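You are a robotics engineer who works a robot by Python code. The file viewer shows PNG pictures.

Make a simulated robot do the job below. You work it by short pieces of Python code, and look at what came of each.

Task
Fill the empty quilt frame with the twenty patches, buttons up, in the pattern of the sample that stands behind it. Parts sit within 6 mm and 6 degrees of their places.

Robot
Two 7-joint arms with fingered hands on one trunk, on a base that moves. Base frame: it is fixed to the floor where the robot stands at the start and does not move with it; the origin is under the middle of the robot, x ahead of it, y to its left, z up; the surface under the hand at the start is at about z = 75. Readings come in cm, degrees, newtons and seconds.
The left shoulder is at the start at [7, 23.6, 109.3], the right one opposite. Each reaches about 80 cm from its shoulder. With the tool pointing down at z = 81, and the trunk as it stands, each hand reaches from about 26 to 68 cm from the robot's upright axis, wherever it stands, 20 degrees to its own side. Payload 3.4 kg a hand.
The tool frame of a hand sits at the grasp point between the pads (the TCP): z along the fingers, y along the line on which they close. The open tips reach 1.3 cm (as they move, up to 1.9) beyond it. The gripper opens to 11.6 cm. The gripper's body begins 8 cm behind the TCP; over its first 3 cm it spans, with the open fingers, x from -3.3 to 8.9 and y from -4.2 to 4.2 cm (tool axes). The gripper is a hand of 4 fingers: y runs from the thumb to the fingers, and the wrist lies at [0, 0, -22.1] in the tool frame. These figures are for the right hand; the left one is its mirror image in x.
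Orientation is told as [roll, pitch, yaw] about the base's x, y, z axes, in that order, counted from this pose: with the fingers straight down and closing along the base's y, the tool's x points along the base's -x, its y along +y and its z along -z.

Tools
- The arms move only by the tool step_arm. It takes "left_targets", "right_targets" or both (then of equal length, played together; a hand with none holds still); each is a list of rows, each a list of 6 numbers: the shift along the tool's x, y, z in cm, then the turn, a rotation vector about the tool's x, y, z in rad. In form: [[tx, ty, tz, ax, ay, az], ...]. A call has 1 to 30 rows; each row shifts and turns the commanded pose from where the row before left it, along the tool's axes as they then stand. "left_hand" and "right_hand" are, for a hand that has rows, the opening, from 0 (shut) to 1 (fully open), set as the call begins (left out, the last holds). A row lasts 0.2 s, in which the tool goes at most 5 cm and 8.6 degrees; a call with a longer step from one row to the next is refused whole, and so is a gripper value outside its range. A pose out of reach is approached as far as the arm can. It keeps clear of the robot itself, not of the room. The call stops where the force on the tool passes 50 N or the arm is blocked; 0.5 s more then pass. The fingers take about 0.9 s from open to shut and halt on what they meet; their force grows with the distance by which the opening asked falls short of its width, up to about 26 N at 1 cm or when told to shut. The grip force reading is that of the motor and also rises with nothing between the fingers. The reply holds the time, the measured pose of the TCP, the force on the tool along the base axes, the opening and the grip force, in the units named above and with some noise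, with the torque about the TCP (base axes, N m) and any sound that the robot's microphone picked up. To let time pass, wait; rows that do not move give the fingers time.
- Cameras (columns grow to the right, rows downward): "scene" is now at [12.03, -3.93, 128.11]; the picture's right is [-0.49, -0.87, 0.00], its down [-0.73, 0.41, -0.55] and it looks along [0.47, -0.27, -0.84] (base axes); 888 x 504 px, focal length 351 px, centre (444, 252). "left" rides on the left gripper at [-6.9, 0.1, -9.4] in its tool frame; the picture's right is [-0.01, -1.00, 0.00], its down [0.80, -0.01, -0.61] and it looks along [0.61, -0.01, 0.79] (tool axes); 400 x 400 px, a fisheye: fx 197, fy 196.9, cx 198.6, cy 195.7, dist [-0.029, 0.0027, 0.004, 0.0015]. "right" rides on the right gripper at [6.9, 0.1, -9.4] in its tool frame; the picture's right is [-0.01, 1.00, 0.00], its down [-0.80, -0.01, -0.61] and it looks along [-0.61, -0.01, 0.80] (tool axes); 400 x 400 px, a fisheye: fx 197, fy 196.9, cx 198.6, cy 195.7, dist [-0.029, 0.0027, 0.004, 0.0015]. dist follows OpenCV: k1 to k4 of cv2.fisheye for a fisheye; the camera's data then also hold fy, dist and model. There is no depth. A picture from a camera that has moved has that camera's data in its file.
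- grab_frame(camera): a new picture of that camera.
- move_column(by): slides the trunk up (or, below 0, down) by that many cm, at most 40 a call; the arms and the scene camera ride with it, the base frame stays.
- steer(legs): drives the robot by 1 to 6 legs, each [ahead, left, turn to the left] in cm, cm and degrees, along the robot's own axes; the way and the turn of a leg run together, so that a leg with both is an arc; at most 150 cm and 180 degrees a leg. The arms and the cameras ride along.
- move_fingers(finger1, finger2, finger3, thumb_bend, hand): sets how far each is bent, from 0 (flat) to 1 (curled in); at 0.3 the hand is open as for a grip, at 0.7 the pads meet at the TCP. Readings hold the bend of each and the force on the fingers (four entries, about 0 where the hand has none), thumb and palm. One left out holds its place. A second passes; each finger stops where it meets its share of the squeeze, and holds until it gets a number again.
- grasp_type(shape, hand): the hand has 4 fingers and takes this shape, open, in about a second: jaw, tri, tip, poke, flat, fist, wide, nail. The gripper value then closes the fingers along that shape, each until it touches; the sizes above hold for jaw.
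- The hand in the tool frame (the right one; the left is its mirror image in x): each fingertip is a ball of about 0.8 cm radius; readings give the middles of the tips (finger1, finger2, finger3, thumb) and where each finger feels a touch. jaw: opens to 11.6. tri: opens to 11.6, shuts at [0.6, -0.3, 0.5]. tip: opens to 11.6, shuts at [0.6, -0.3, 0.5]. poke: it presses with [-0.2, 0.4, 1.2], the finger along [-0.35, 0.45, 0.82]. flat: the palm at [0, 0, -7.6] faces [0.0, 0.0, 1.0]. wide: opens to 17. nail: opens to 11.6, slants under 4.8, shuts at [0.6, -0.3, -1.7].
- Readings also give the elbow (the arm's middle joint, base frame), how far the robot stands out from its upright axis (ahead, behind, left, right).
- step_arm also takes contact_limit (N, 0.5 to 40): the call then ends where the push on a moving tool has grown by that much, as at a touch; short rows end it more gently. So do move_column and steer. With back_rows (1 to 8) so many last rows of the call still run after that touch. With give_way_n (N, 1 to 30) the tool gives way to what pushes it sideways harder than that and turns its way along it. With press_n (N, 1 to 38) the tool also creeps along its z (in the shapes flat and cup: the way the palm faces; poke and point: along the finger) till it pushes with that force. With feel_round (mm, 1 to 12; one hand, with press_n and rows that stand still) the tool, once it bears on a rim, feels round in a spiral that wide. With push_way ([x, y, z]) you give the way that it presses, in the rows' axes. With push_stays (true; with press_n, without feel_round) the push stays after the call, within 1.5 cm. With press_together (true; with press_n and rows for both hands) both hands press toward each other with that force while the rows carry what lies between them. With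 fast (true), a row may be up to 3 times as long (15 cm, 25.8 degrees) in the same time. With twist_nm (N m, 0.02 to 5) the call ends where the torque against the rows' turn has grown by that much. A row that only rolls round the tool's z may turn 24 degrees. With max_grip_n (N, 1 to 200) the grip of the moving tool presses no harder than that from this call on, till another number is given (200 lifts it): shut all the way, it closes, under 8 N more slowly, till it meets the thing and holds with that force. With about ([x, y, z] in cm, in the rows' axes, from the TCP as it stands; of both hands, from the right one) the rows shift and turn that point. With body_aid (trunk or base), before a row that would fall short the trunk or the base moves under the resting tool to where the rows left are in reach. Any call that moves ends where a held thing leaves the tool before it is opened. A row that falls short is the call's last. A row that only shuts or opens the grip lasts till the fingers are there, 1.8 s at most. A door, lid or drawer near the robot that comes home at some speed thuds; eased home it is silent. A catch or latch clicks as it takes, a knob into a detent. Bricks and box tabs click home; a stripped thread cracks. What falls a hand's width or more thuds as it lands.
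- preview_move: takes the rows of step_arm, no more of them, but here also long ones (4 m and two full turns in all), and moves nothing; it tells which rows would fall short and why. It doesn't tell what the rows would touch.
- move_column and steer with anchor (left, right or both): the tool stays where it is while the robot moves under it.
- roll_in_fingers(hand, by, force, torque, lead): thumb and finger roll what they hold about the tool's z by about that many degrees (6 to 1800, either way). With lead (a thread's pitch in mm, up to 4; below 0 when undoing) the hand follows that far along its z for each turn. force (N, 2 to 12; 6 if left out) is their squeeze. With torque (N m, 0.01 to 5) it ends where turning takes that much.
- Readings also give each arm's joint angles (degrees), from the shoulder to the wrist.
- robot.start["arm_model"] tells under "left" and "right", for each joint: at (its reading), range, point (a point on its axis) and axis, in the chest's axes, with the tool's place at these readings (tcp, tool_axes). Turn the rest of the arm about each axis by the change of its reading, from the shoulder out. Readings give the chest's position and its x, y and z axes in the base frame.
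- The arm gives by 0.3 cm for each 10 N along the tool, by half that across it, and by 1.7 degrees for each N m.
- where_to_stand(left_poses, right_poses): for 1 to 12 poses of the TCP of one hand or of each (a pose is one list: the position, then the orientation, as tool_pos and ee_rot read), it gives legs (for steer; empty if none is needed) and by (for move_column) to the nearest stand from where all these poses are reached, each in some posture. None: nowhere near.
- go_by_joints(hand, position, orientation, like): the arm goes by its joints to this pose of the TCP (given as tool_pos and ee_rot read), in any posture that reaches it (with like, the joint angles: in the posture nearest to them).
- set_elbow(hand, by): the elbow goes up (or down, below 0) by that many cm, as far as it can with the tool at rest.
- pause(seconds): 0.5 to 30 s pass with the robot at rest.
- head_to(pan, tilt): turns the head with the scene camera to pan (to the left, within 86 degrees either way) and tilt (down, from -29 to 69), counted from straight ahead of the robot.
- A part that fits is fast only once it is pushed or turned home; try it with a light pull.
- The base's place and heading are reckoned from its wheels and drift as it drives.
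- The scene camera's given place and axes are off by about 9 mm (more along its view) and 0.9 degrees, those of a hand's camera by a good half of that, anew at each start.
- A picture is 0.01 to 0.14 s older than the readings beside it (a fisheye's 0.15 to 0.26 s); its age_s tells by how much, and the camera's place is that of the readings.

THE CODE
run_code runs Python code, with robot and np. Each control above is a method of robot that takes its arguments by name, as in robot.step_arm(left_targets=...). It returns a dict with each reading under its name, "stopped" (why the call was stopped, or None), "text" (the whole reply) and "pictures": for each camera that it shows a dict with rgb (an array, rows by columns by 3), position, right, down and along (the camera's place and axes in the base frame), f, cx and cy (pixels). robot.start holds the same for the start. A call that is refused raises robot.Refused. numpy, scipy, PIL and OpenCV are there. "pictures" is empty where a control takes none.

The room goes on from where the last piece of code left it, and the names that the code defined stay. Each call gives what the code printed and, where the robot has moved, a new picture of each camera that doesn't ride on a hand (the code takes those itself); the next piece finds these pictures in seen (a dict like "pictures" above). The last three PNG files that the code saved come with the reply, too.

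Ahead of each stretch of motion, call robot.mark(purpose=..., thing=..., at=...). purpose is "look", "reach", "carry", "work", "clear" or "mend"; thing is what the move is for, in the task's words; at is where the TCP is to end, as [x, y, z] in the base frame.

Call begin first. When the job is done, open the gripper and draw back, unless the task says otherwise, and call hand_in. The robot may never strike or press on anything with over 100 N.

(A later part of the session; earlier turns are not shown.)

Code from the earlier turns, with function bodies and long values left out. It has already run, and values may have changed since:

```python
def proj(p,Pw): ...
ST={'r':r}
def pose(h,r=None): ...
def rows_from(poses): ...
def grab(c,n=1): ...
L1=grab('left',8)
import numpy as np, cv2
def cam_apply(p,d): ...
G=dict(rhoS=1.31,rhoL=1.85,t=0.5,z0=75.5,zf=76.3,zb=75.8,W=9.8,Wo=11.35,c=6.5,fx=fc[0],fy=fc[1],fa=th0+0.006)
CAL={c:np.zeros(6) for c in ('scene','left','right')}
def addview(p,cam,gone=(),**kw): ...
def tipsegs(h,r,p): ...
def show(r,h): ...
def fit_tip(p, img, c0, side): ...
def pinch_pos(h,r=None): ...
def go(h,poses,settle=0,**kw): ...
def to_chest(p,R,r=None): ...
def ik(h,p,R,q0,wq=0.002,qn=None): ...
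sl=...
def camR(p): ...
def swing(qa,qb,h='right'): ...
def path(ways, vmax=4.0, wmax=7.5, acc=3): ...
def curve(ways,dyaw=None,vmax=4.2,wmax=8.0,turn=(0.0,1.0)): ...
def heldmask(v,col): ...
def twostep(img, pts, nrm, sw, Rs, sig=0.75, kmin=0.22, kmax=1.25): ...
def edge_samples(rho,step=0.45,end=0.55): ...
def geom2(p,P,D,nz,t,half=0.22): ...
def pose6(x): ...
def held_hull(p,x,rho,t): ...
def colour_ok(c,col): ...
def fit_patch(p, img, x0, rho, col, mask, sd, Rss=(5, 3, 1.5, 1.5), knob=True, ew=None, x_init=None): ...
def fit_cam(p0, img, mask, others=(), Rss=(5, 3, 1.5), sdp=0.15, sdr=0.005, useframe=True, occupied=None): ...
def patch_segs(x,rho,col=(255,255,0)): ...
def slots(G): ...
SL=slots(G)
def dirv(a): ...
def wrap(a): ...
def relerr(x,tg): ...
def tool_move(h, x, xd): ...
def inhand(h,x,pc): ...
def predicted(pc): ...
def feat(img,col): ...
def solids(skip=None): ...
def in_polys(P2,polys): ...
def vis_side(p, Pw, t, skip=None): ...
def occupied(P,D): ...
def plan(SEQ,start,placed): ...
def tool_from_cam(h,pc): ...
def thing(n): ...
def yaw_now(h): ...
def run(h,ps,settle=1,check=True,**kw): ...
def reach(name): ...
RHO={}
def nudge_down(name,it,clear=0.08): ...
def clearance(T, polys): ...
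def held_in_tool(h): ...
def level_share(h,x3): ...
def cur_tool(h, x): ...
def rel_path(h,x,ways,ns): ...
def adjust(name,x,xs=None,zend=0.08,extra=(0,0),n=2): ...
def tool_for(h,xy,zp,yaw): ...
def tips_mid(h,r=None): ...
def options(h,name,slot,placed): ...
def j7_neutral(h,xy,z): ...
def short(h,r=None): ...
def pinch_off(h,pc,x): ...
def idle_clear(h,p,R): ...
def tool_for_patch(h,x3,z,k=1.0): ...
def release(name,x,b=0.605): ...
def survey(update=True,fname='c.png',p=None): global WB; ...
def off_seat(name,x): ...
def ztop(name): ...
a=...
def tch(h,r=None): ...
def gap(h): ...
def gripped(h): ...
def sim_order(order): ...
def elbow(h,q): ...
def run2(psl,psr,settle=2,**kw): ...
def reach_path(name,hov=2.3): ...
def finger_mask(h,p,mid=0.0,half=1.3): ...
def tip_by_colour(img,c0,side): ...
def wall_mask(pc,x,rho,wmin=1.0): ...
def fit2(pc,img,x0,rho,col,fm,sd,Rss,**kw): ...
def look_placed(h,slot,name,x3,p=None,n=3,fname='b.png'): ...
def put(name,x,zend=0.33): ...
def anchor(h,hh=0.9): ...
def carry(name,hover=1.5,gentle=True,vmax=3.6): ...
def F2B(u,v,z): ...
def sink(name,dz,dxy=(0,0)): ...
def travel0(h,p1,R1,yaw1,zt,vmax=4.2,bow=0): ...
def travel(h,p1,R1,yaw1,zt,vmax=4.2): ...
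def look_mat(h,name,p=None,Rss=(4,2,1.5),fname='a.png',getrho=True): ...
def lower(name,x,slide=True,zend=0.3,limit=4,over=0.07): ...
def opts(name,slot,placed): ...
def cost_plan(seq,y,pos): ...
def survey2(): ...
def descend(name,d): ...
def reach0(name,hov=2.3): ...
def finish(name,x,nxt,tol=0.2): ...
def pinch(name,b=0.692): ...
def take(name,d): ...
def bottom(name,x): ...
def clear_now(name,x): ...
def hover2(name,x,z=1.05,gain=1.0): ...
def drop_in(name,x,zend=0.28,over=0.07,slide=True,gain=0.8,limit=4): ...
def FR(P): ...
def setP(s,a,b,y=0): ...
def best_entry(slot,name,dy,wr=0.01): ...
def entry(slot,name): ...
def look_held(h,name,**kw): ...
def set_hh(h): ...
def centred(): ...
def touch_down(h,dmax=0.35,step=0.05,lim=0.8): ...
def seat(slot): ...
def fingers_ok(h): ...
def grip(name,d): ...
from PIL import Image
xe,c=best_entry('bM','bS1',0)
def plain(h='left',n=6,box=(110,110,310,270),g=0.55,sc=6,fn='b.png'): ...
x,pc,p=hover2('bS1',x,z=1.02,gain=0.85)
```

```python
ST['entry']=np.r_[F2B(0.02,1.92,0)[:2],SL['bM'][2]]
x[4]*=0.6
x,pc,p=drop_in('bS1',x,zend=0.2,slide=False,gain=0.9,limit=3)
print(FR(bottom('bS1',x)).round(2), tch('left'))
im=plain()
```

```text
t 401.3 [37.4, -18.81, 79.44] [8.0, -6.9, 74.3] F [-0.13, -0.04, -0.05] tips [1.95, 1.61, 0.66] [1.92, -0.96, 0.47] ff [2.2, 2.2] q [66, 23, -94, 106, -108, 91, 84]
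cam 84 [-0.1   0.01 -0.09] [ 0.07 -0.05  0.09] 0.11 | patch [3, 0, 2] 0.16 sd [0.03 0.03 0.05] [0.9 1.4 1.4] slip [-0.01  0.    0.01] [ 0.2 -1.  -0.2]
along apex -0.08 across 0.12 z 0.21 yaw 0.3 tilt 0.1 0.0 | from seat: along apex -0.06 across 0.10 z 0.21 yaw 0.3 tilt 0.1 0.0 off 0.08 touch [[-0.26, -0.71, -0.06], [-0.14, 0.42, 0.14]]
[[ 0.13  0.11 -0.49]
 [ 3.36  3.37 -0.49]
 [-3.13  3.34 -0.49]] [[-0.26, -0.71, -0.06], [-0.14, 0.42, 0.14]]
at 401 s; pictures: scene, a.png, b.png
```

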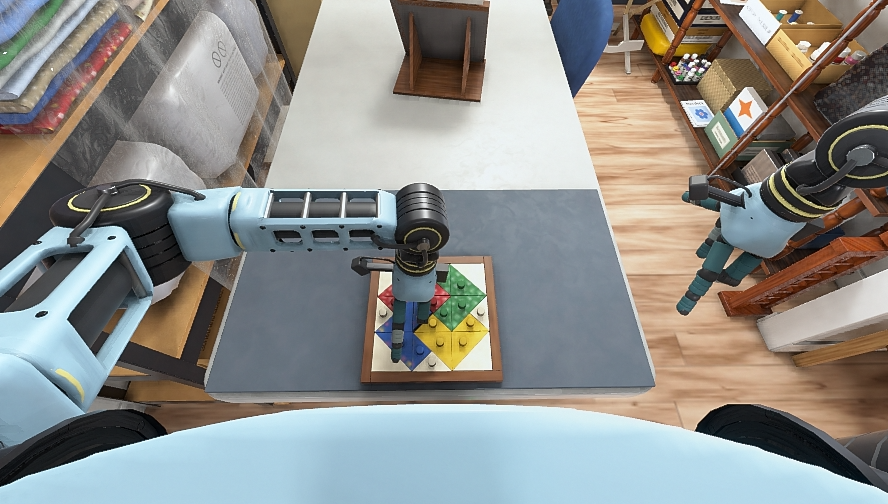

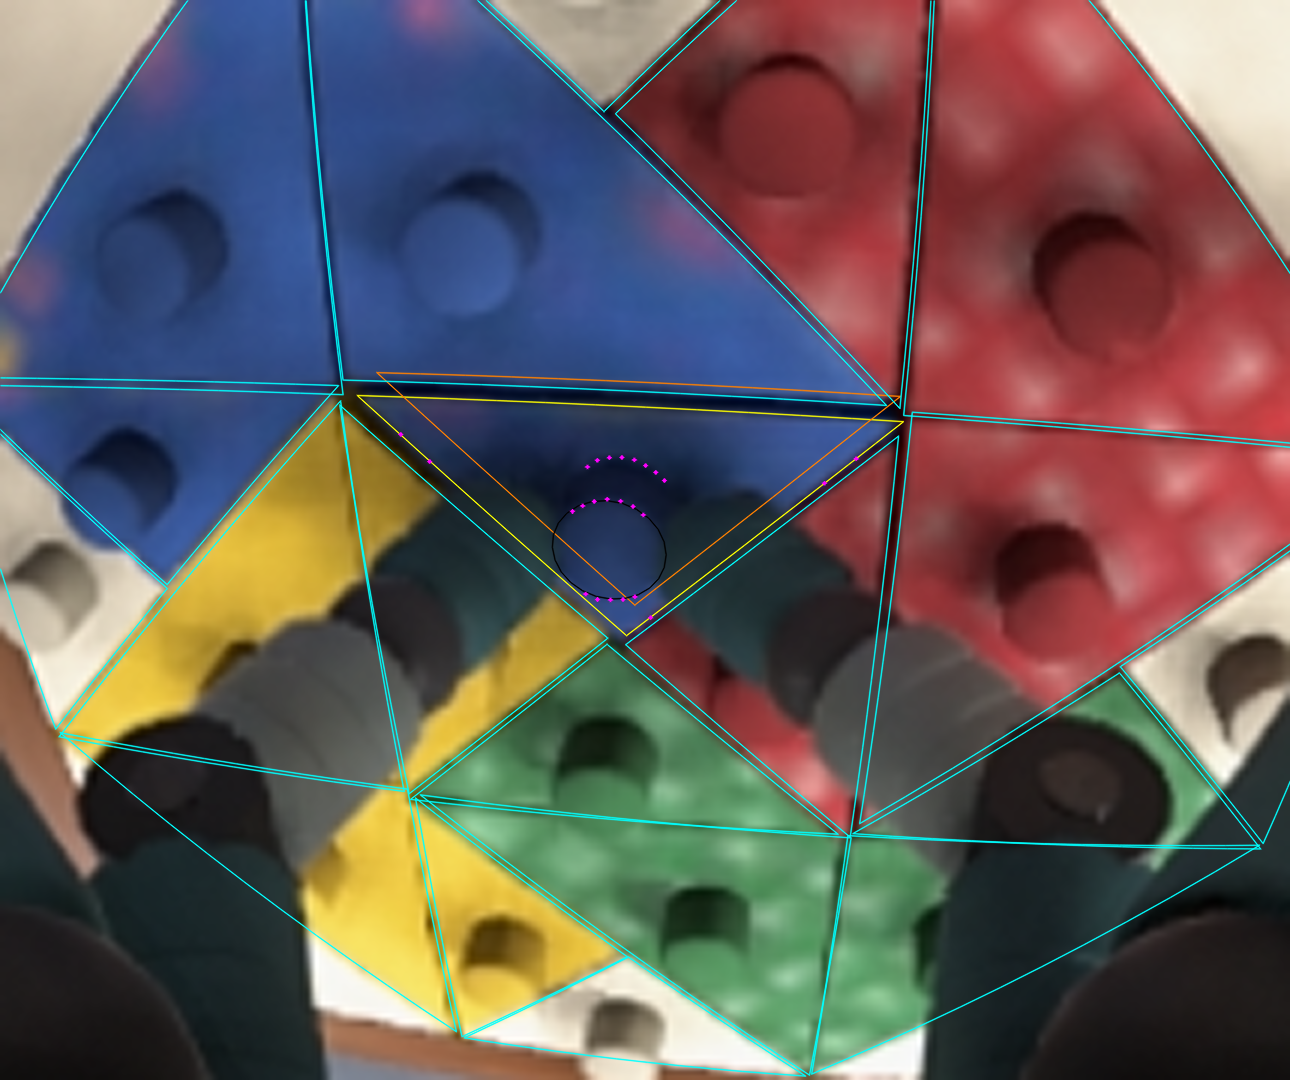

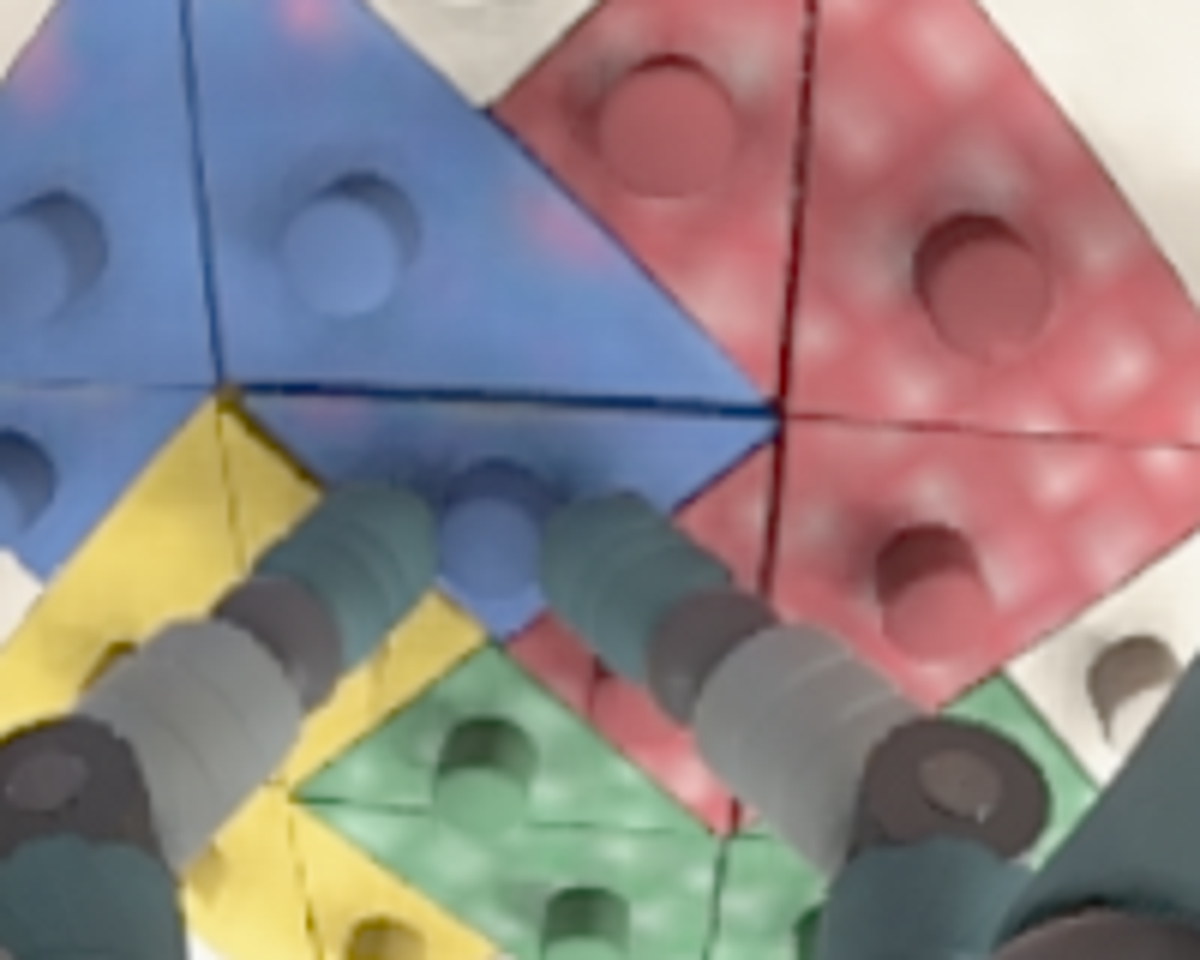

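```python
ST['fitok']=True
finish('bS1',x,None)
print(ST['r']['left_finger forces'])
```

```text
t 402.3 [37.4, -18.81, 79.43] [8.0, -6.9, 74.3] F [-0.5, 0.08, -0.01] tips [1.94, 1.61, 0.65] [1.84, -1.42, 0.49] ff [0.5, 0.2] q [66, 23, -94, 106, -108, 91, 84]
placed: cam 79 0.09 | patch [4, 0, 2] 0.22 along apex 0.02 across 0.16 z 0.01 yaw 0.9 tilt -0.2 0.2
[0.0, 0.5, 0.2, 0.1, 0.0, 0.1]
at 402 s; pictures: scene, b.png
```

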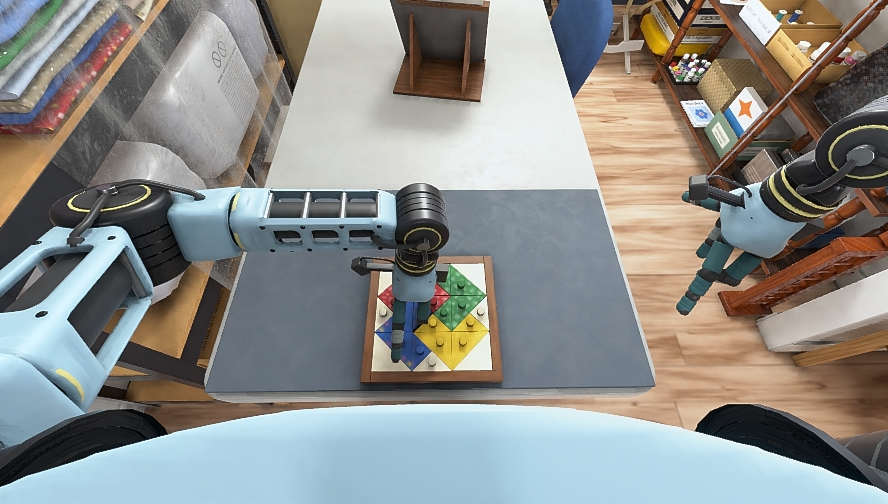

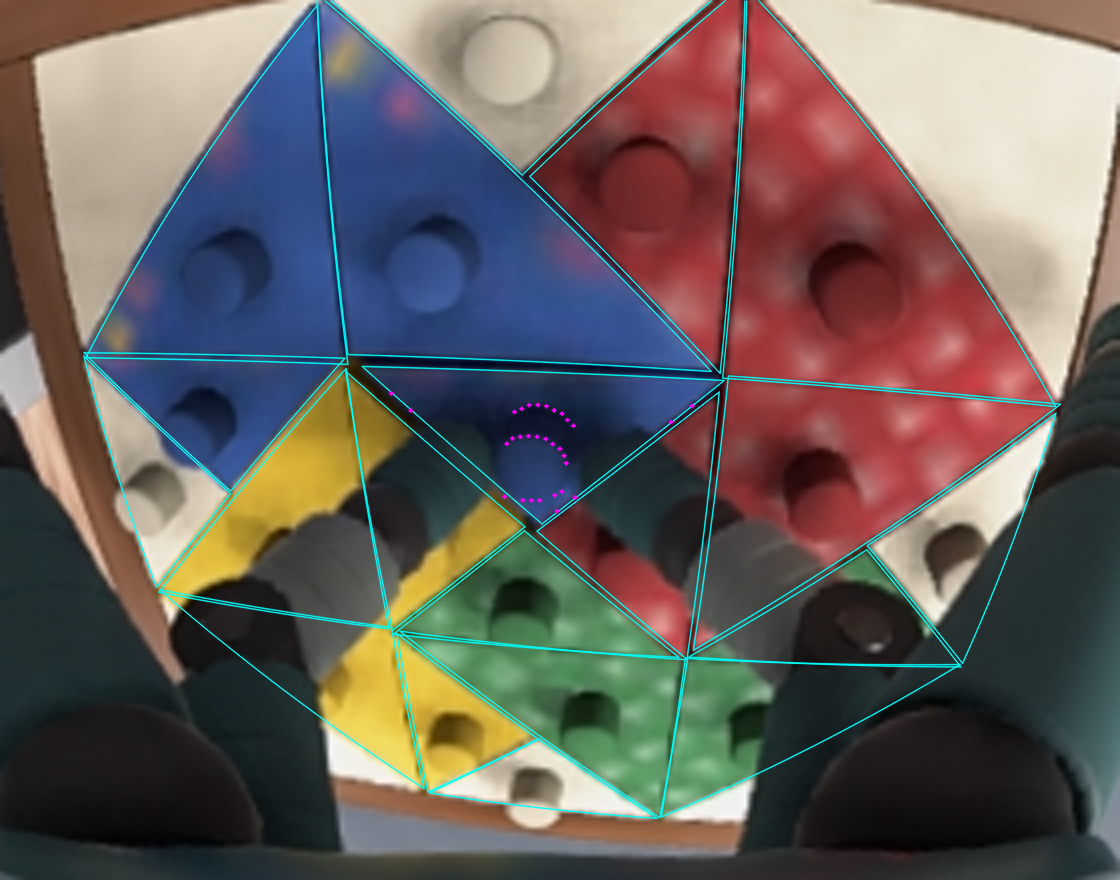

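```python
h='left'; print(ST['r']['left_touch'], ST['r']['left_bend'])
p1,R1=tool_for(h,np.array([43.0,2.0]),92.0,40.0)
ps=travel(h,p1,R1,40.0,84.0,vmax=3.6)
p0,Ra=pose(h)
ps=[ps[0],(ps[0][0]+[0,0,0.3],ps[0][1])]+[q for q in ps[1:] if q[0][2]>ps[0][0][2]+0.5]
print([ (q[0]-p0).round(1).tolist() for q in ps])
print(robot.preview_move(left_targets=rows_from(ps))['text'][:200])
```

```text
[None, [1.79, 0.92, 0.61], None, None] [0.0, 0.64, 0.65, 0.0]
[[0.0, 0.0, 0.0], [0.0, 0.0, 0.3], [0.0, 0.0, 1.7], [0.2, 0.7, 4.3], [1.2, 3.7, 4.8], [2.1, 6.8, 4.8], [3.1, 10.0, 4.9], [4.1, 13.1, 4.9], [5.0, 16.2, 4.9], [6.0, 19.4, 4.8], [6.7, 21.8, 6.0], [6.9, 22.0, 9.2], [6.9, 22.0, 11.8], [7.0, 21.9, 13.5]]
every row is in reach
left fingertips at the last pose, as now bent (base frame): [[39.3, 11.4, 94.7], [41.9, 3.2, 91.9], [43.9, 0.7, 92.0], [51.4, -2.9, 94.3]]
at 402 s; pictures: scene
```

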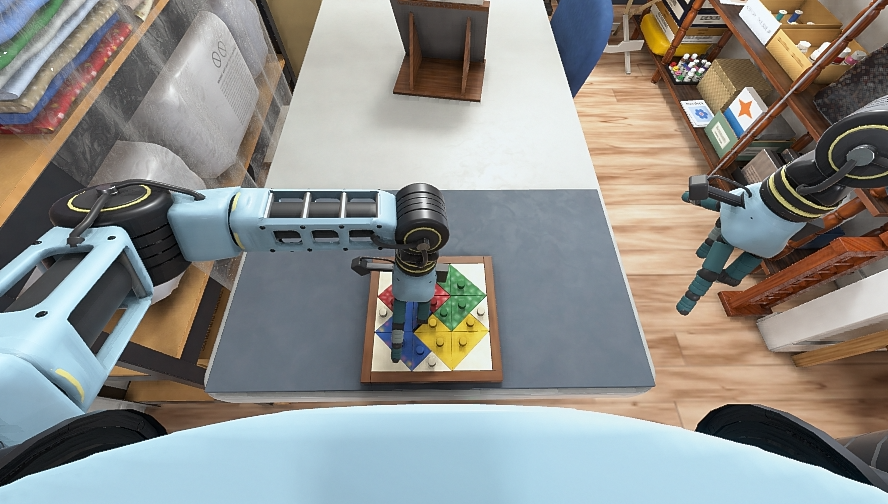

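```python
from scipy.spatial.transform import Rotation as Rot, Slerp
h='left'; p0,Ra=pose(h)
robot.mark(purpose='clear',thing=thing('bS1'),at=[float(q) for q in p1])
r=ST['r']=robot.move_fingers(finger2=0.61,finger3=0.61,hand=h); short(h); print(tch(h))
assert max(r['left_finger forces'][1:3])<0.3
p0,Ra=pose(h); sl=Slerp([0,1],Rot.from_matrix([Ra,R1]))
a=p0+[0,0,2.2]; c=p0+[0,0,8.5]
ps=[(p0,Ra),(p0+[0,0,0.7],Ra),(a,Ra)]
for s in (0.17,0.33,0.47,0.59,0.70,0.79,0.87,0.93,0.98,1.0):
    ps.append(((1-s)**2*a+2*s*(1-s)*c+s*s*p1, sl(s**1.3).as_matrix()))
print([ (q[0]-p0).round(1).tolist() for q in ps])
r=run(h,ps,settle=2); short(h)
out=survey()
```

```text
t 403.5 [37.4, -18.82, 79.47] [8.0, -6.9, 74.3] F [-0.2, -0.04, 0.47] tips [1.84, 2.05, 0.51] [1.92, -1.93, 0.49] ff [0.1, 1.4] q [66, 23, -94, 106, -108, 91, 84]
[None, [0.37, -0.31, 0.89]]
Traceback (most recent call last):
  File "code191", line 5, in <module>
    assert max(r['left_finger forces'][1:3])<0.3
           ^^^^^^^^^^^^^^^^^^^^^^^^^^^^^^^^^^^^^
AssertionError
at 404 s; pictures: scene
```

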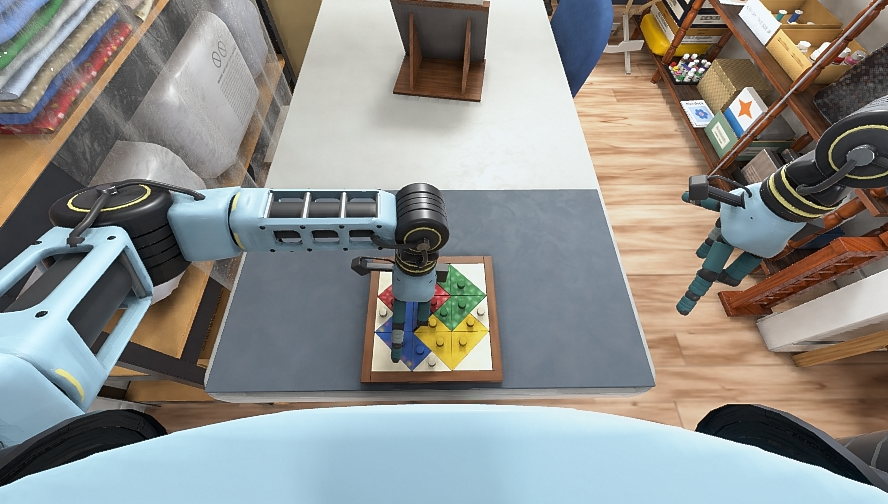

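```python
p0,Ra=pose(h); sl=Slerp([0,1],Rot.from_matrix([Ra,R1]))
a=p0+[0,0,2.2]; c=p0+[0,0,8.5]
ps=[(p0,Ra),(p0+[0,0,0.7],Ra),(a,Ra)]
for s in (0.17,0.33,0.47,0.59,0.70,0.79,0.87,0.93,0.98,1.0):
    ps.append(((1-s)**2*a+2*s*(1-s)*c+s*s*p1, sl(s**1.3).as_matrix()))
print([ (q[0]-p0).round(1).tolist() for q in ps])
r=run(h,ps,settle=2); short(h)
out=survey()
```

```text
[[0.0, 0.0, 0.0], [0.0, 0.0, 0.7], [0.0, 0.0, 2.2], [0.2, 0.6, 4.3], [0.8, 2.4, 6.2], [1.5, 4.8, 7.8], [2.4, 7.6, 9.2], [3.4, 10.7, 10.3], [4.3, 13.7, 11.3], [5.3, 16.6, 12.1], [6.0, 19.0, 12.7], [6.7, 21.1, 13.2], [7.0, 21.9, 13.4]]
t 406.5 [44.14, 3.08, 92.99] [0.1, -11.8, 39.9] F [0.5, 0.47, 0.63] tips [1.84, 2.05, 0.51] [1.94, -2.11, 0.38] ff [0.0, 0.0] q [82, 77, -87, 141, -105, 94, 28]
survey cam 146 [-0.05 -0.05 -0.17] 0.15
gC [0, 18, 1] [-0.08 0.01 0.3] was [-0.02 0.03 0.5]
rC [0, 18, 0] [-0.03 0.01 0.1] was [-0.03 0.01 -0.1]
yC [0, 18, 0] [-0.02 0.04 -0.2] was [0.00 0.04 -0.2]
bC [2, 15, 1] [0.04 -0.08 -0.2] was [0.02 -0.11 0.0]
wT [8, 8, 8] [-0.03 0.03 -0.3] was [-0.01 0.03 -0.4]
gs [8, 0, 5] [-0.20 -0.18 -0.3] was [-0.09 -0.03 -0.7]
rE [1, 18, 0] [0.02 -0.15 -0.3] was [-0.00 -0.17 0.0]
wR [8, 12, 8] [-0.09 -0.02 0.1] was [-0.10 -0.00 0.1]
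wB [8, 12, 8] [-0.07 0.00 -0.0] was [-0.06 0.04 0.2]
bs [8, 3, 8] [-0.19 -0.14 0.2] was [-0.08 -0.08 0.0]
yE [0, 18, 0] [0.02 -0.13 0.3] was [-0.00 -0.13 0.2]
wL [8, 12, 8] [-0.08 -0.04 0.1] was [-0.08 -0.05 0.2]
ys [8, 0, 6] [-0.01 -0.06 0.2] was [0.01 -0.12 -0.3]
rs [8, 0, 8] [-0.10 -0.08 -0.2] was [-0.04 -0.08 -0.3]
gE [1, 18, 0] [-0.02 -0.07 -0.1] was [-0.01 -0.11 -0.3]
bE [4, 16, 0] [0.03 -0.19 0.4] was [-0.01 -0.15 0.2]
yM [6, 0, 7] [-0.05 -0.16 0.7] was [-0.12 -0.13 1.0]
gM [8, 0, 6] [-0.28 0.12 0.8] was [-0.16 0.12 1.4]
rM [8, 0, 8] [-0.16 0.14 0.2] was [-0.05 0.17 0.2]
bM [6, 0, 8] [-0.08 0.22 0.7] was [0.02 0.16 0.9]
at 406 s; pictures: scene, c.png
```

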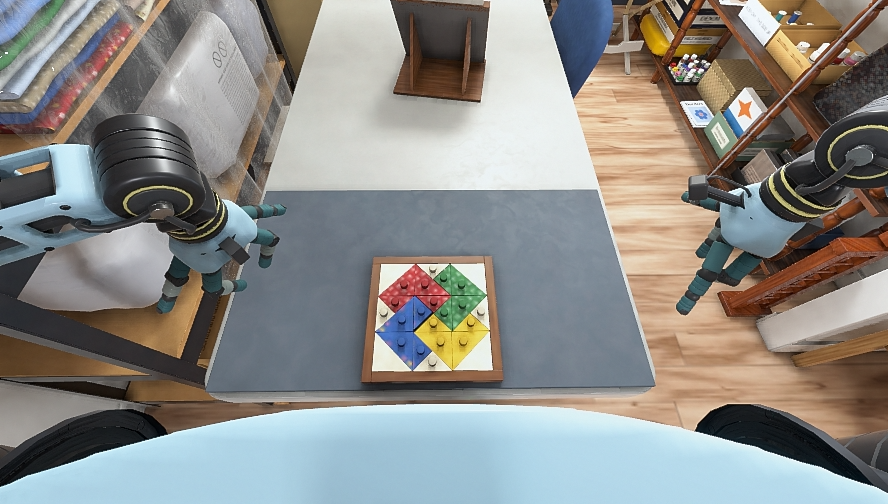

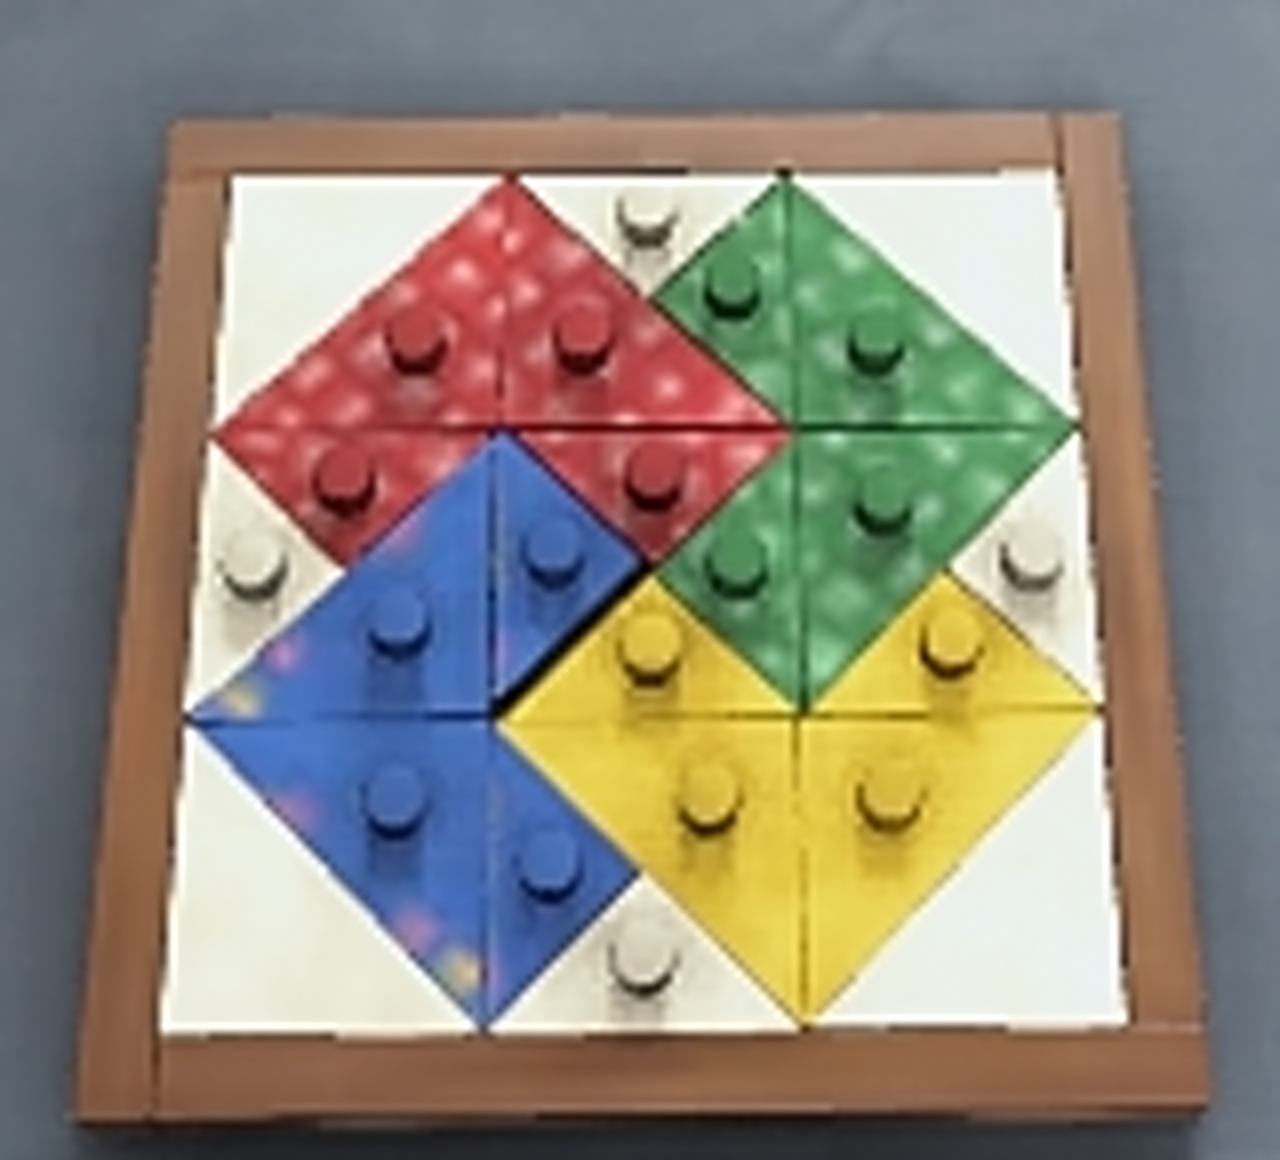

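```python
import os,glob
print(os.getcwd(), sorted((os.path.getmtime(f),f) for f in glob.glob('*.png')))
def isp(v):
    return isinstance(v,dict) and 'rgb' in v
for k,v in list(globals().items()):
    try:
        if isp(v): print(k,v['rgb'].shape,np.round(v['position'],1),np.round(v['along'],2))
        elif isinstance(v,dict) and 'pictures' in v and v['pictures']: print(k,'pictures',{a:(np.round(b['position'],1).tolist(),np.round(b['along'],2).tolist()) for a,b in v['pictures'].items()})
        elif isinstance(v,dict) and v and all(isp(q) for q in v.values()): print(k,'dict',{a:(np.round(b['position'],1).tolist(),np.round(b['along'],2).tolist()) for a,b in v.items()})
        elif isinstance(v,list) and v and all(isp(q) for q in v): print(k,'list',len(v),np.round(v[0]['position'],1))
        elif isinstance(v,np.ndarray) and v.ndim==3 and v.shape[2]==3 and v.shape[0]>100: print(k,'array',v.shape)
    except Exception as e: pass
```

```text
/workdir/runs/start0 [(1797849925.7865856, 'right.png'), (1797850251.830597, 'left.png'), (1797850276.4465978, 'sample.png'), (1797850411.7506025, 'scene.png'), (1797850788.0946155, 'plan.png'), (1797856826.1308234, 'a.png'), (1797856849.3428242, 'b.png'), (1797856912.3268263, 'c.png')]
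seen dict {'scene': ([16.0, -18.1, 135.3], [0.48, -0.13, -0.87])}
p (400, 400, 3) [ 40.2 -13.6  89.5] [-0.24 -0.46 -0.85]
P0 dict {'scene': ([12.0, -3.9, 128.1], [0.47, -0.27, -0.84]), 'left': ([52.2, 1.0, 116.0], [-0.61, -0.0, -0.79]), 'right': ([29.8, -30.1, 118.1], [0.61, -0.0, -0.8])}
S1 (504, 888, 3) [ 14.8  -4.  132.7] [ 0.82 -0.33 -0.47]
im array (400, 400, 3)
S2 (504, 888, 3) [  6.9  -9.1 129.8] [ 0.12 -0.7  -0.71]
S3 (504, 888, 3) [ -7.7 -78.9 129.8] [ 0.68 -0.17 -0.71]
S4 (504, 888, 3) [ 80.9 -99.6 129.8] [ 0.69 -0.16 -0.71]
L1 (400, 400, 3) [130.3 -67.2 101.9] [-0.58  0.67 -0.47]
q (400, 400, 3) [ 41.7 -22.6  90.2] [-0.39 -0.29 -0.88]
S5 (504, 888, 3) [ 16.  -18.1 127.7] [ 0.48 -0.13 -0.87]
L5 (400, 400, 3) [ 59.8  -8.6 111.2] [-0.61  0.05 -0.79]
R5 (400, 400, 3) [ 25.2 -51.2 118. ] [ 0.58 -0.16 -0.8 ]
Sc (504, 888, 3) [ 14.5 -18.  129.2] [ 0.48 -0.14 -0.87]
L6 (400, 400, 3) [ 59.8  -8.6 111.2] [-0.61  0.05 -0.79]
R6 (400, 400, 3) [ 25.2 -51.2 118. ] [ 0.58 -0.16 -0.8 ]
R7 (400, 400, 3) [ 32.7 -44.4  94. ] [ 0.07  0.6  -0.8 ]
pc (400, 400, 3) [ 40.3 -14.   89.7] [-0.24 -0.46 -0.86]
R8 (400, 400, 3) [ 32.7 -44.4  94. ] [ 0.07  0.6  -0.8 ]
R9 (400, 400, 3) [ 32.7 -44.4  94. ] [ 0.07  0.6  -0.8 ]
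R10 (400, 400, 3) [ 32.8 -42.7  88.3] [ 0.06  0.6  -0.8 ]
R11 (400, 400, 3) [ 33.  -43.   87.6] [ 0.06  0.61 -0.79]
R12 (400, 400, 3) [ 32.9 -42.9  87.8] [ 0.06  0.61 -0.79]
R13 (400, 400, 3) [ 32.9 -43.   99.6] [ 0.06  0.61 -0.79]
R14 (400, 400, 3) [ 32.9 -43.   99.6] [ 0.06  0.61 -0.79]
R15 (400, 400, 3) [ 42.3 -32.2  91. ] [-0.3   0.52 -0.8 ]
img array (400, 400, 3)
R16 (400, 400, 3) [ 43.6 -31.7  88.3] [-0.41  0.48 -0.77]
R20 (400, 400, 3) [ 39.3 -52.3  88.8] [-0.44  0.41 -0.8 ]
pp (400, 400, 3) [ 26.3 -39.7  90.5] [ 0.04 -0.42 -0.91]
pc_ (400, 400, 3) [ 32.9 -42.1  87.7] [ 0.06  0.6  -0.8 ]
R30 (400, 400, 3) [ 56.5 -38.5  91.2] [-0.4  -0.16 -0.9 ]
g pictures {'right': ([38.8, -34.3, 93.6], [-0.31, 0.29, -0.9])}
pr_ (400, 400, 3) [ 26.1 -39.2  91.3] [ 0.03 -0.43 -0.9 ]
pr0 (400, 400, 3) [ 26.3 -39.7  90.5] [ 0.04 -0.42 -0.91]
pcl (400, 400, 3) [41.5  7.9 90.5] [-0.01 -0.43 -0.91]
pl_ (400, 400, 3) [41.2  8.3 90.3] [-0.01 -0.43 -0.9 ]
at 406 s; pictures: none, as the robot has not moved
```

View /workdir/runs/start0/sample.png

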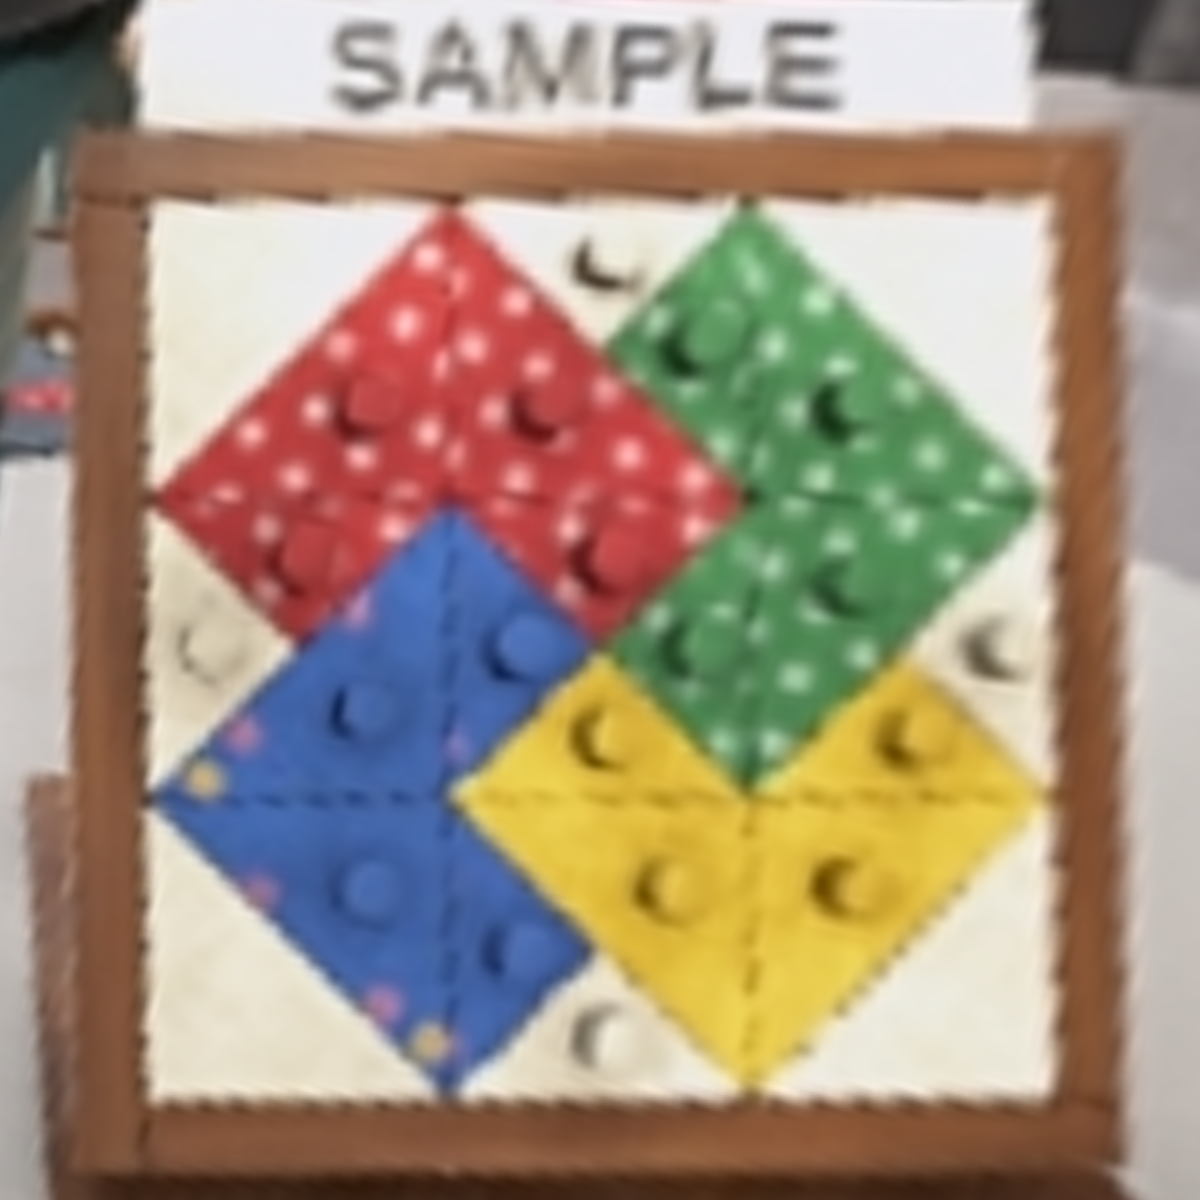

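```python
A=Image.fromarray(L1['rgb']).resize((800,800),Image.BICUBIC)
B=Image.open('c.png').resize((883,800))
C=Image.new('RGB',(1683,800)); C.paste(A,(0,0)); C.paste(B,(800,0)); C.save('a.png')
print(np.round(L1['right'],2),np.round(L1['down'],2))
```

```text
[-0.75 -0.66 -0.  ] [-0.31  0.35  0.88]
at 406 s; pictures: a.png
```

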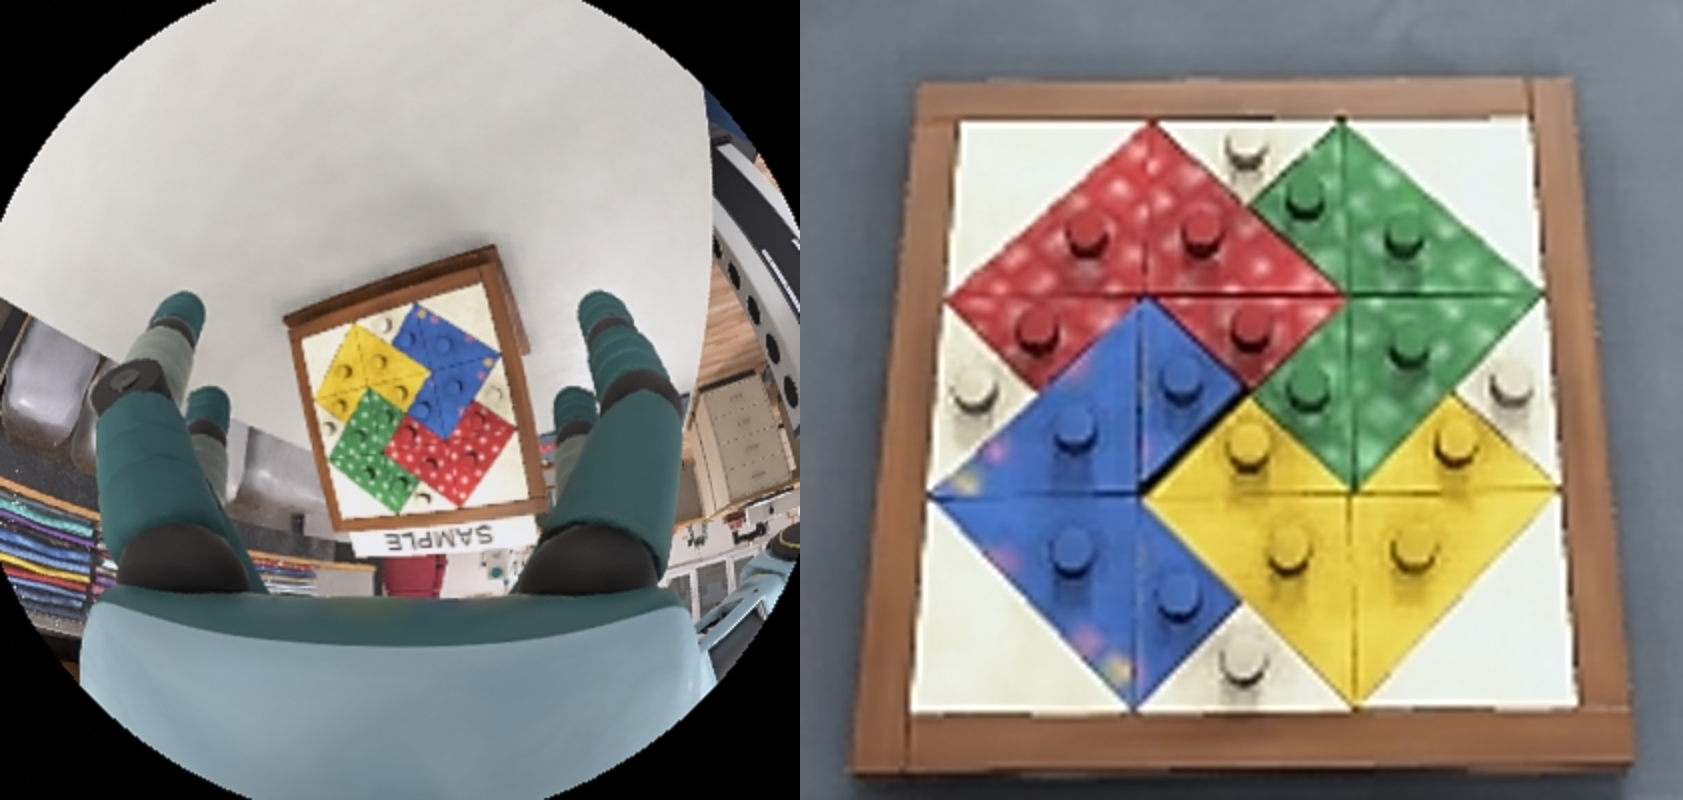

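```python
outs=[]
for hh_ in ('left','right'):
    q=grab(hh_,8); pq=cam_apply(q,CAL[hh_])
    uv=proj(pq,np.array([F2B(0,0,0)]))[0][0]; print(hh_,uv)
    cx_,cy_=int(uv[0]),int(uv[1]); im=Image.fromarray(np.clip(q['rgb'],0,255).astype(np.uint8))
    outs.append(im.crop((cx_-55,cy_-55,cx_+55,cy_+55)).resize((800,800),Image.BICUBIC))
C=Image.new('RGB',(1600,800)); C.paste(outs[0],(0,0)); C.paste(outs[1],(800,0)); C.save('a.png')
r=ST['r']; print(r['left_tool_pos'],r['right_tool_pos'],r['left_finger forces'],r['right_finger forces'])
```

```text
left [223.12836203 158.96671386]
right [168.29021535  41.2465711 ]
[44.14, 3.08, 92.99] [28.46, -58.44, 94.16] [0.1, 0.0, 0.0, 0.0, 0.1, 0.1] [0.0, 0.0, 0.1, 0.0, 0.1, 0.1]
at 406 s; pictures: a.png
```

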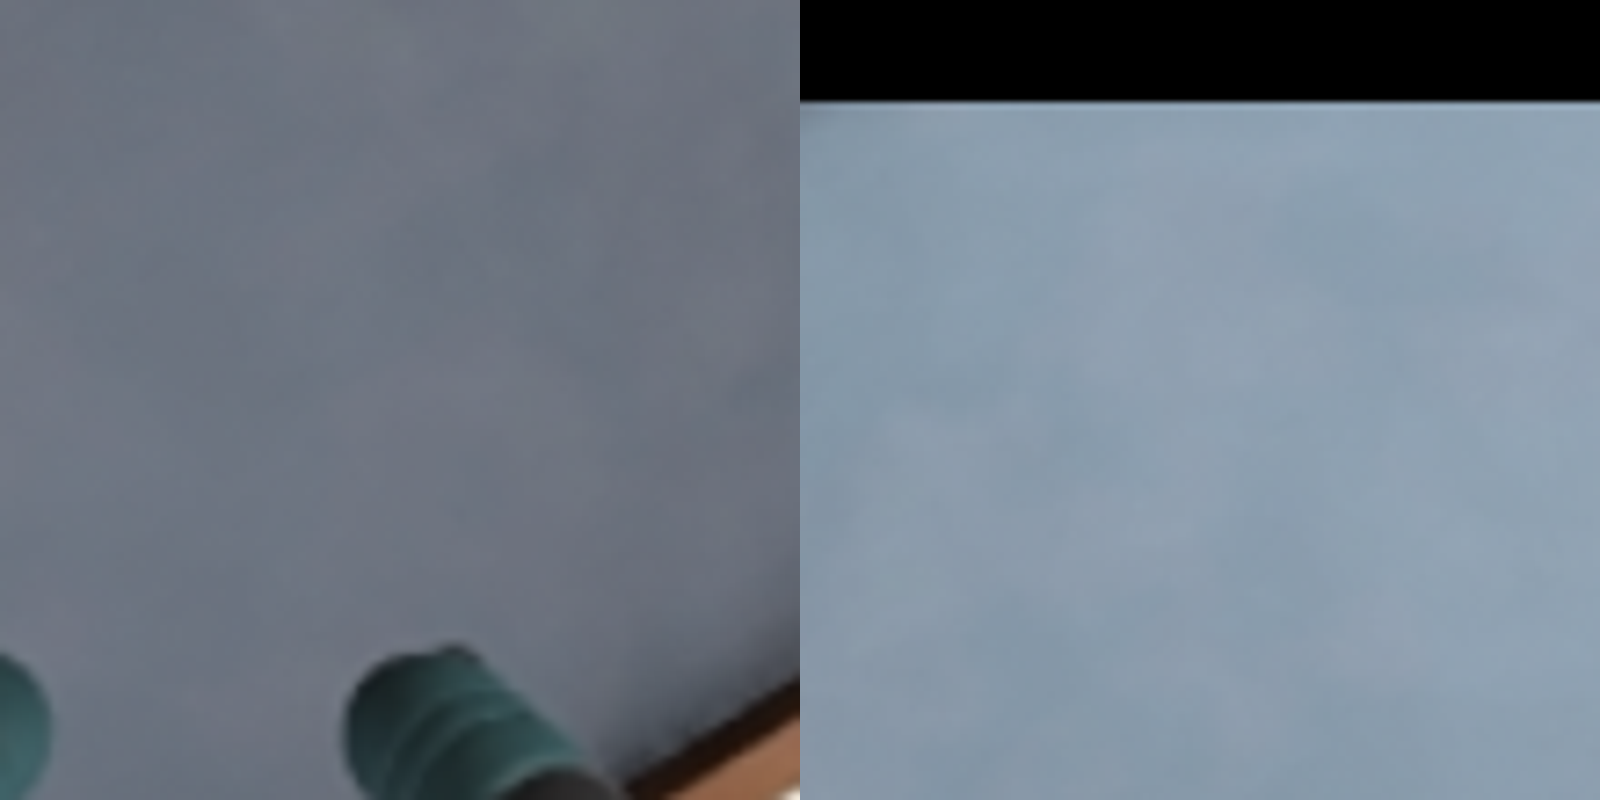

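```python
outs=[]
for hh_ in ('left','right'):
    q=grab(hh_,8); pq=cam_apply(q,CAL[hh_])
    uv=proj(pq,np.array([np.r_[F2B(0,0,0)[:2],G['zf']]]))[0][0]; print(hh_,uv)
    cx_,cy_=int(uv[0]),int(uv[1]); im=Image.fromarray(np.clip(q['rgb'],0,255).astype(np.uint8))
    outs.append(im.crop((cx_-65,cy_-65,cx_+65,cy_+65)).resize((800,800),Image.BICUBIC))
C=Image.new('RGB',(1600,800)); C.paste(outs[0],(0,0)); C.paste(outs[1],(800,0)); C.save('a.png')
```

```text
left [267.2797512  262.02593068]
right [ 97.80261426 -56.72007889]
at 406 s; pictures: a.png
```

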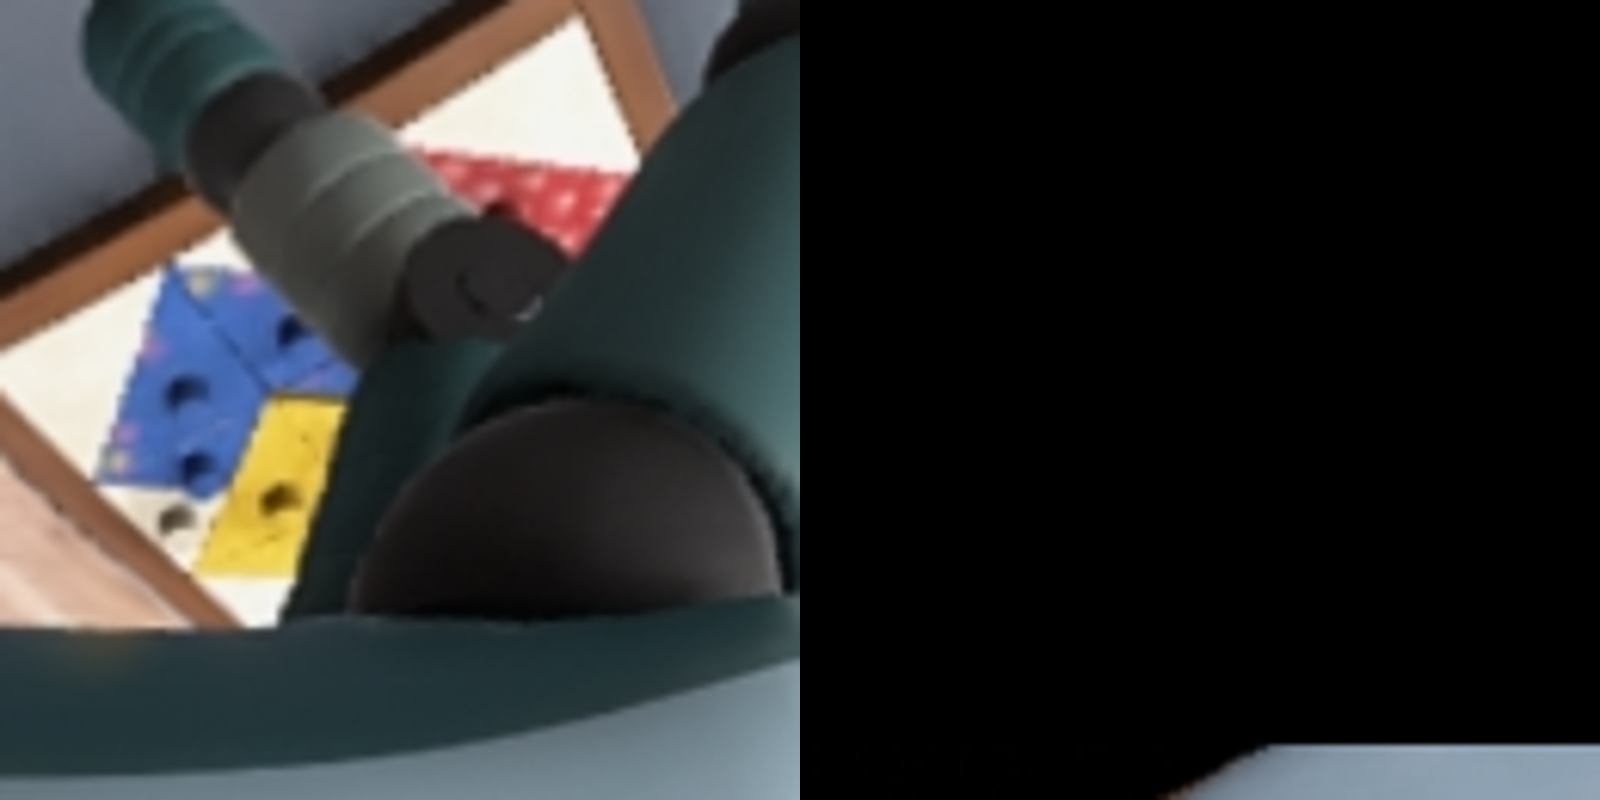

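Request:
hand_in()

```text
Handed in.
```

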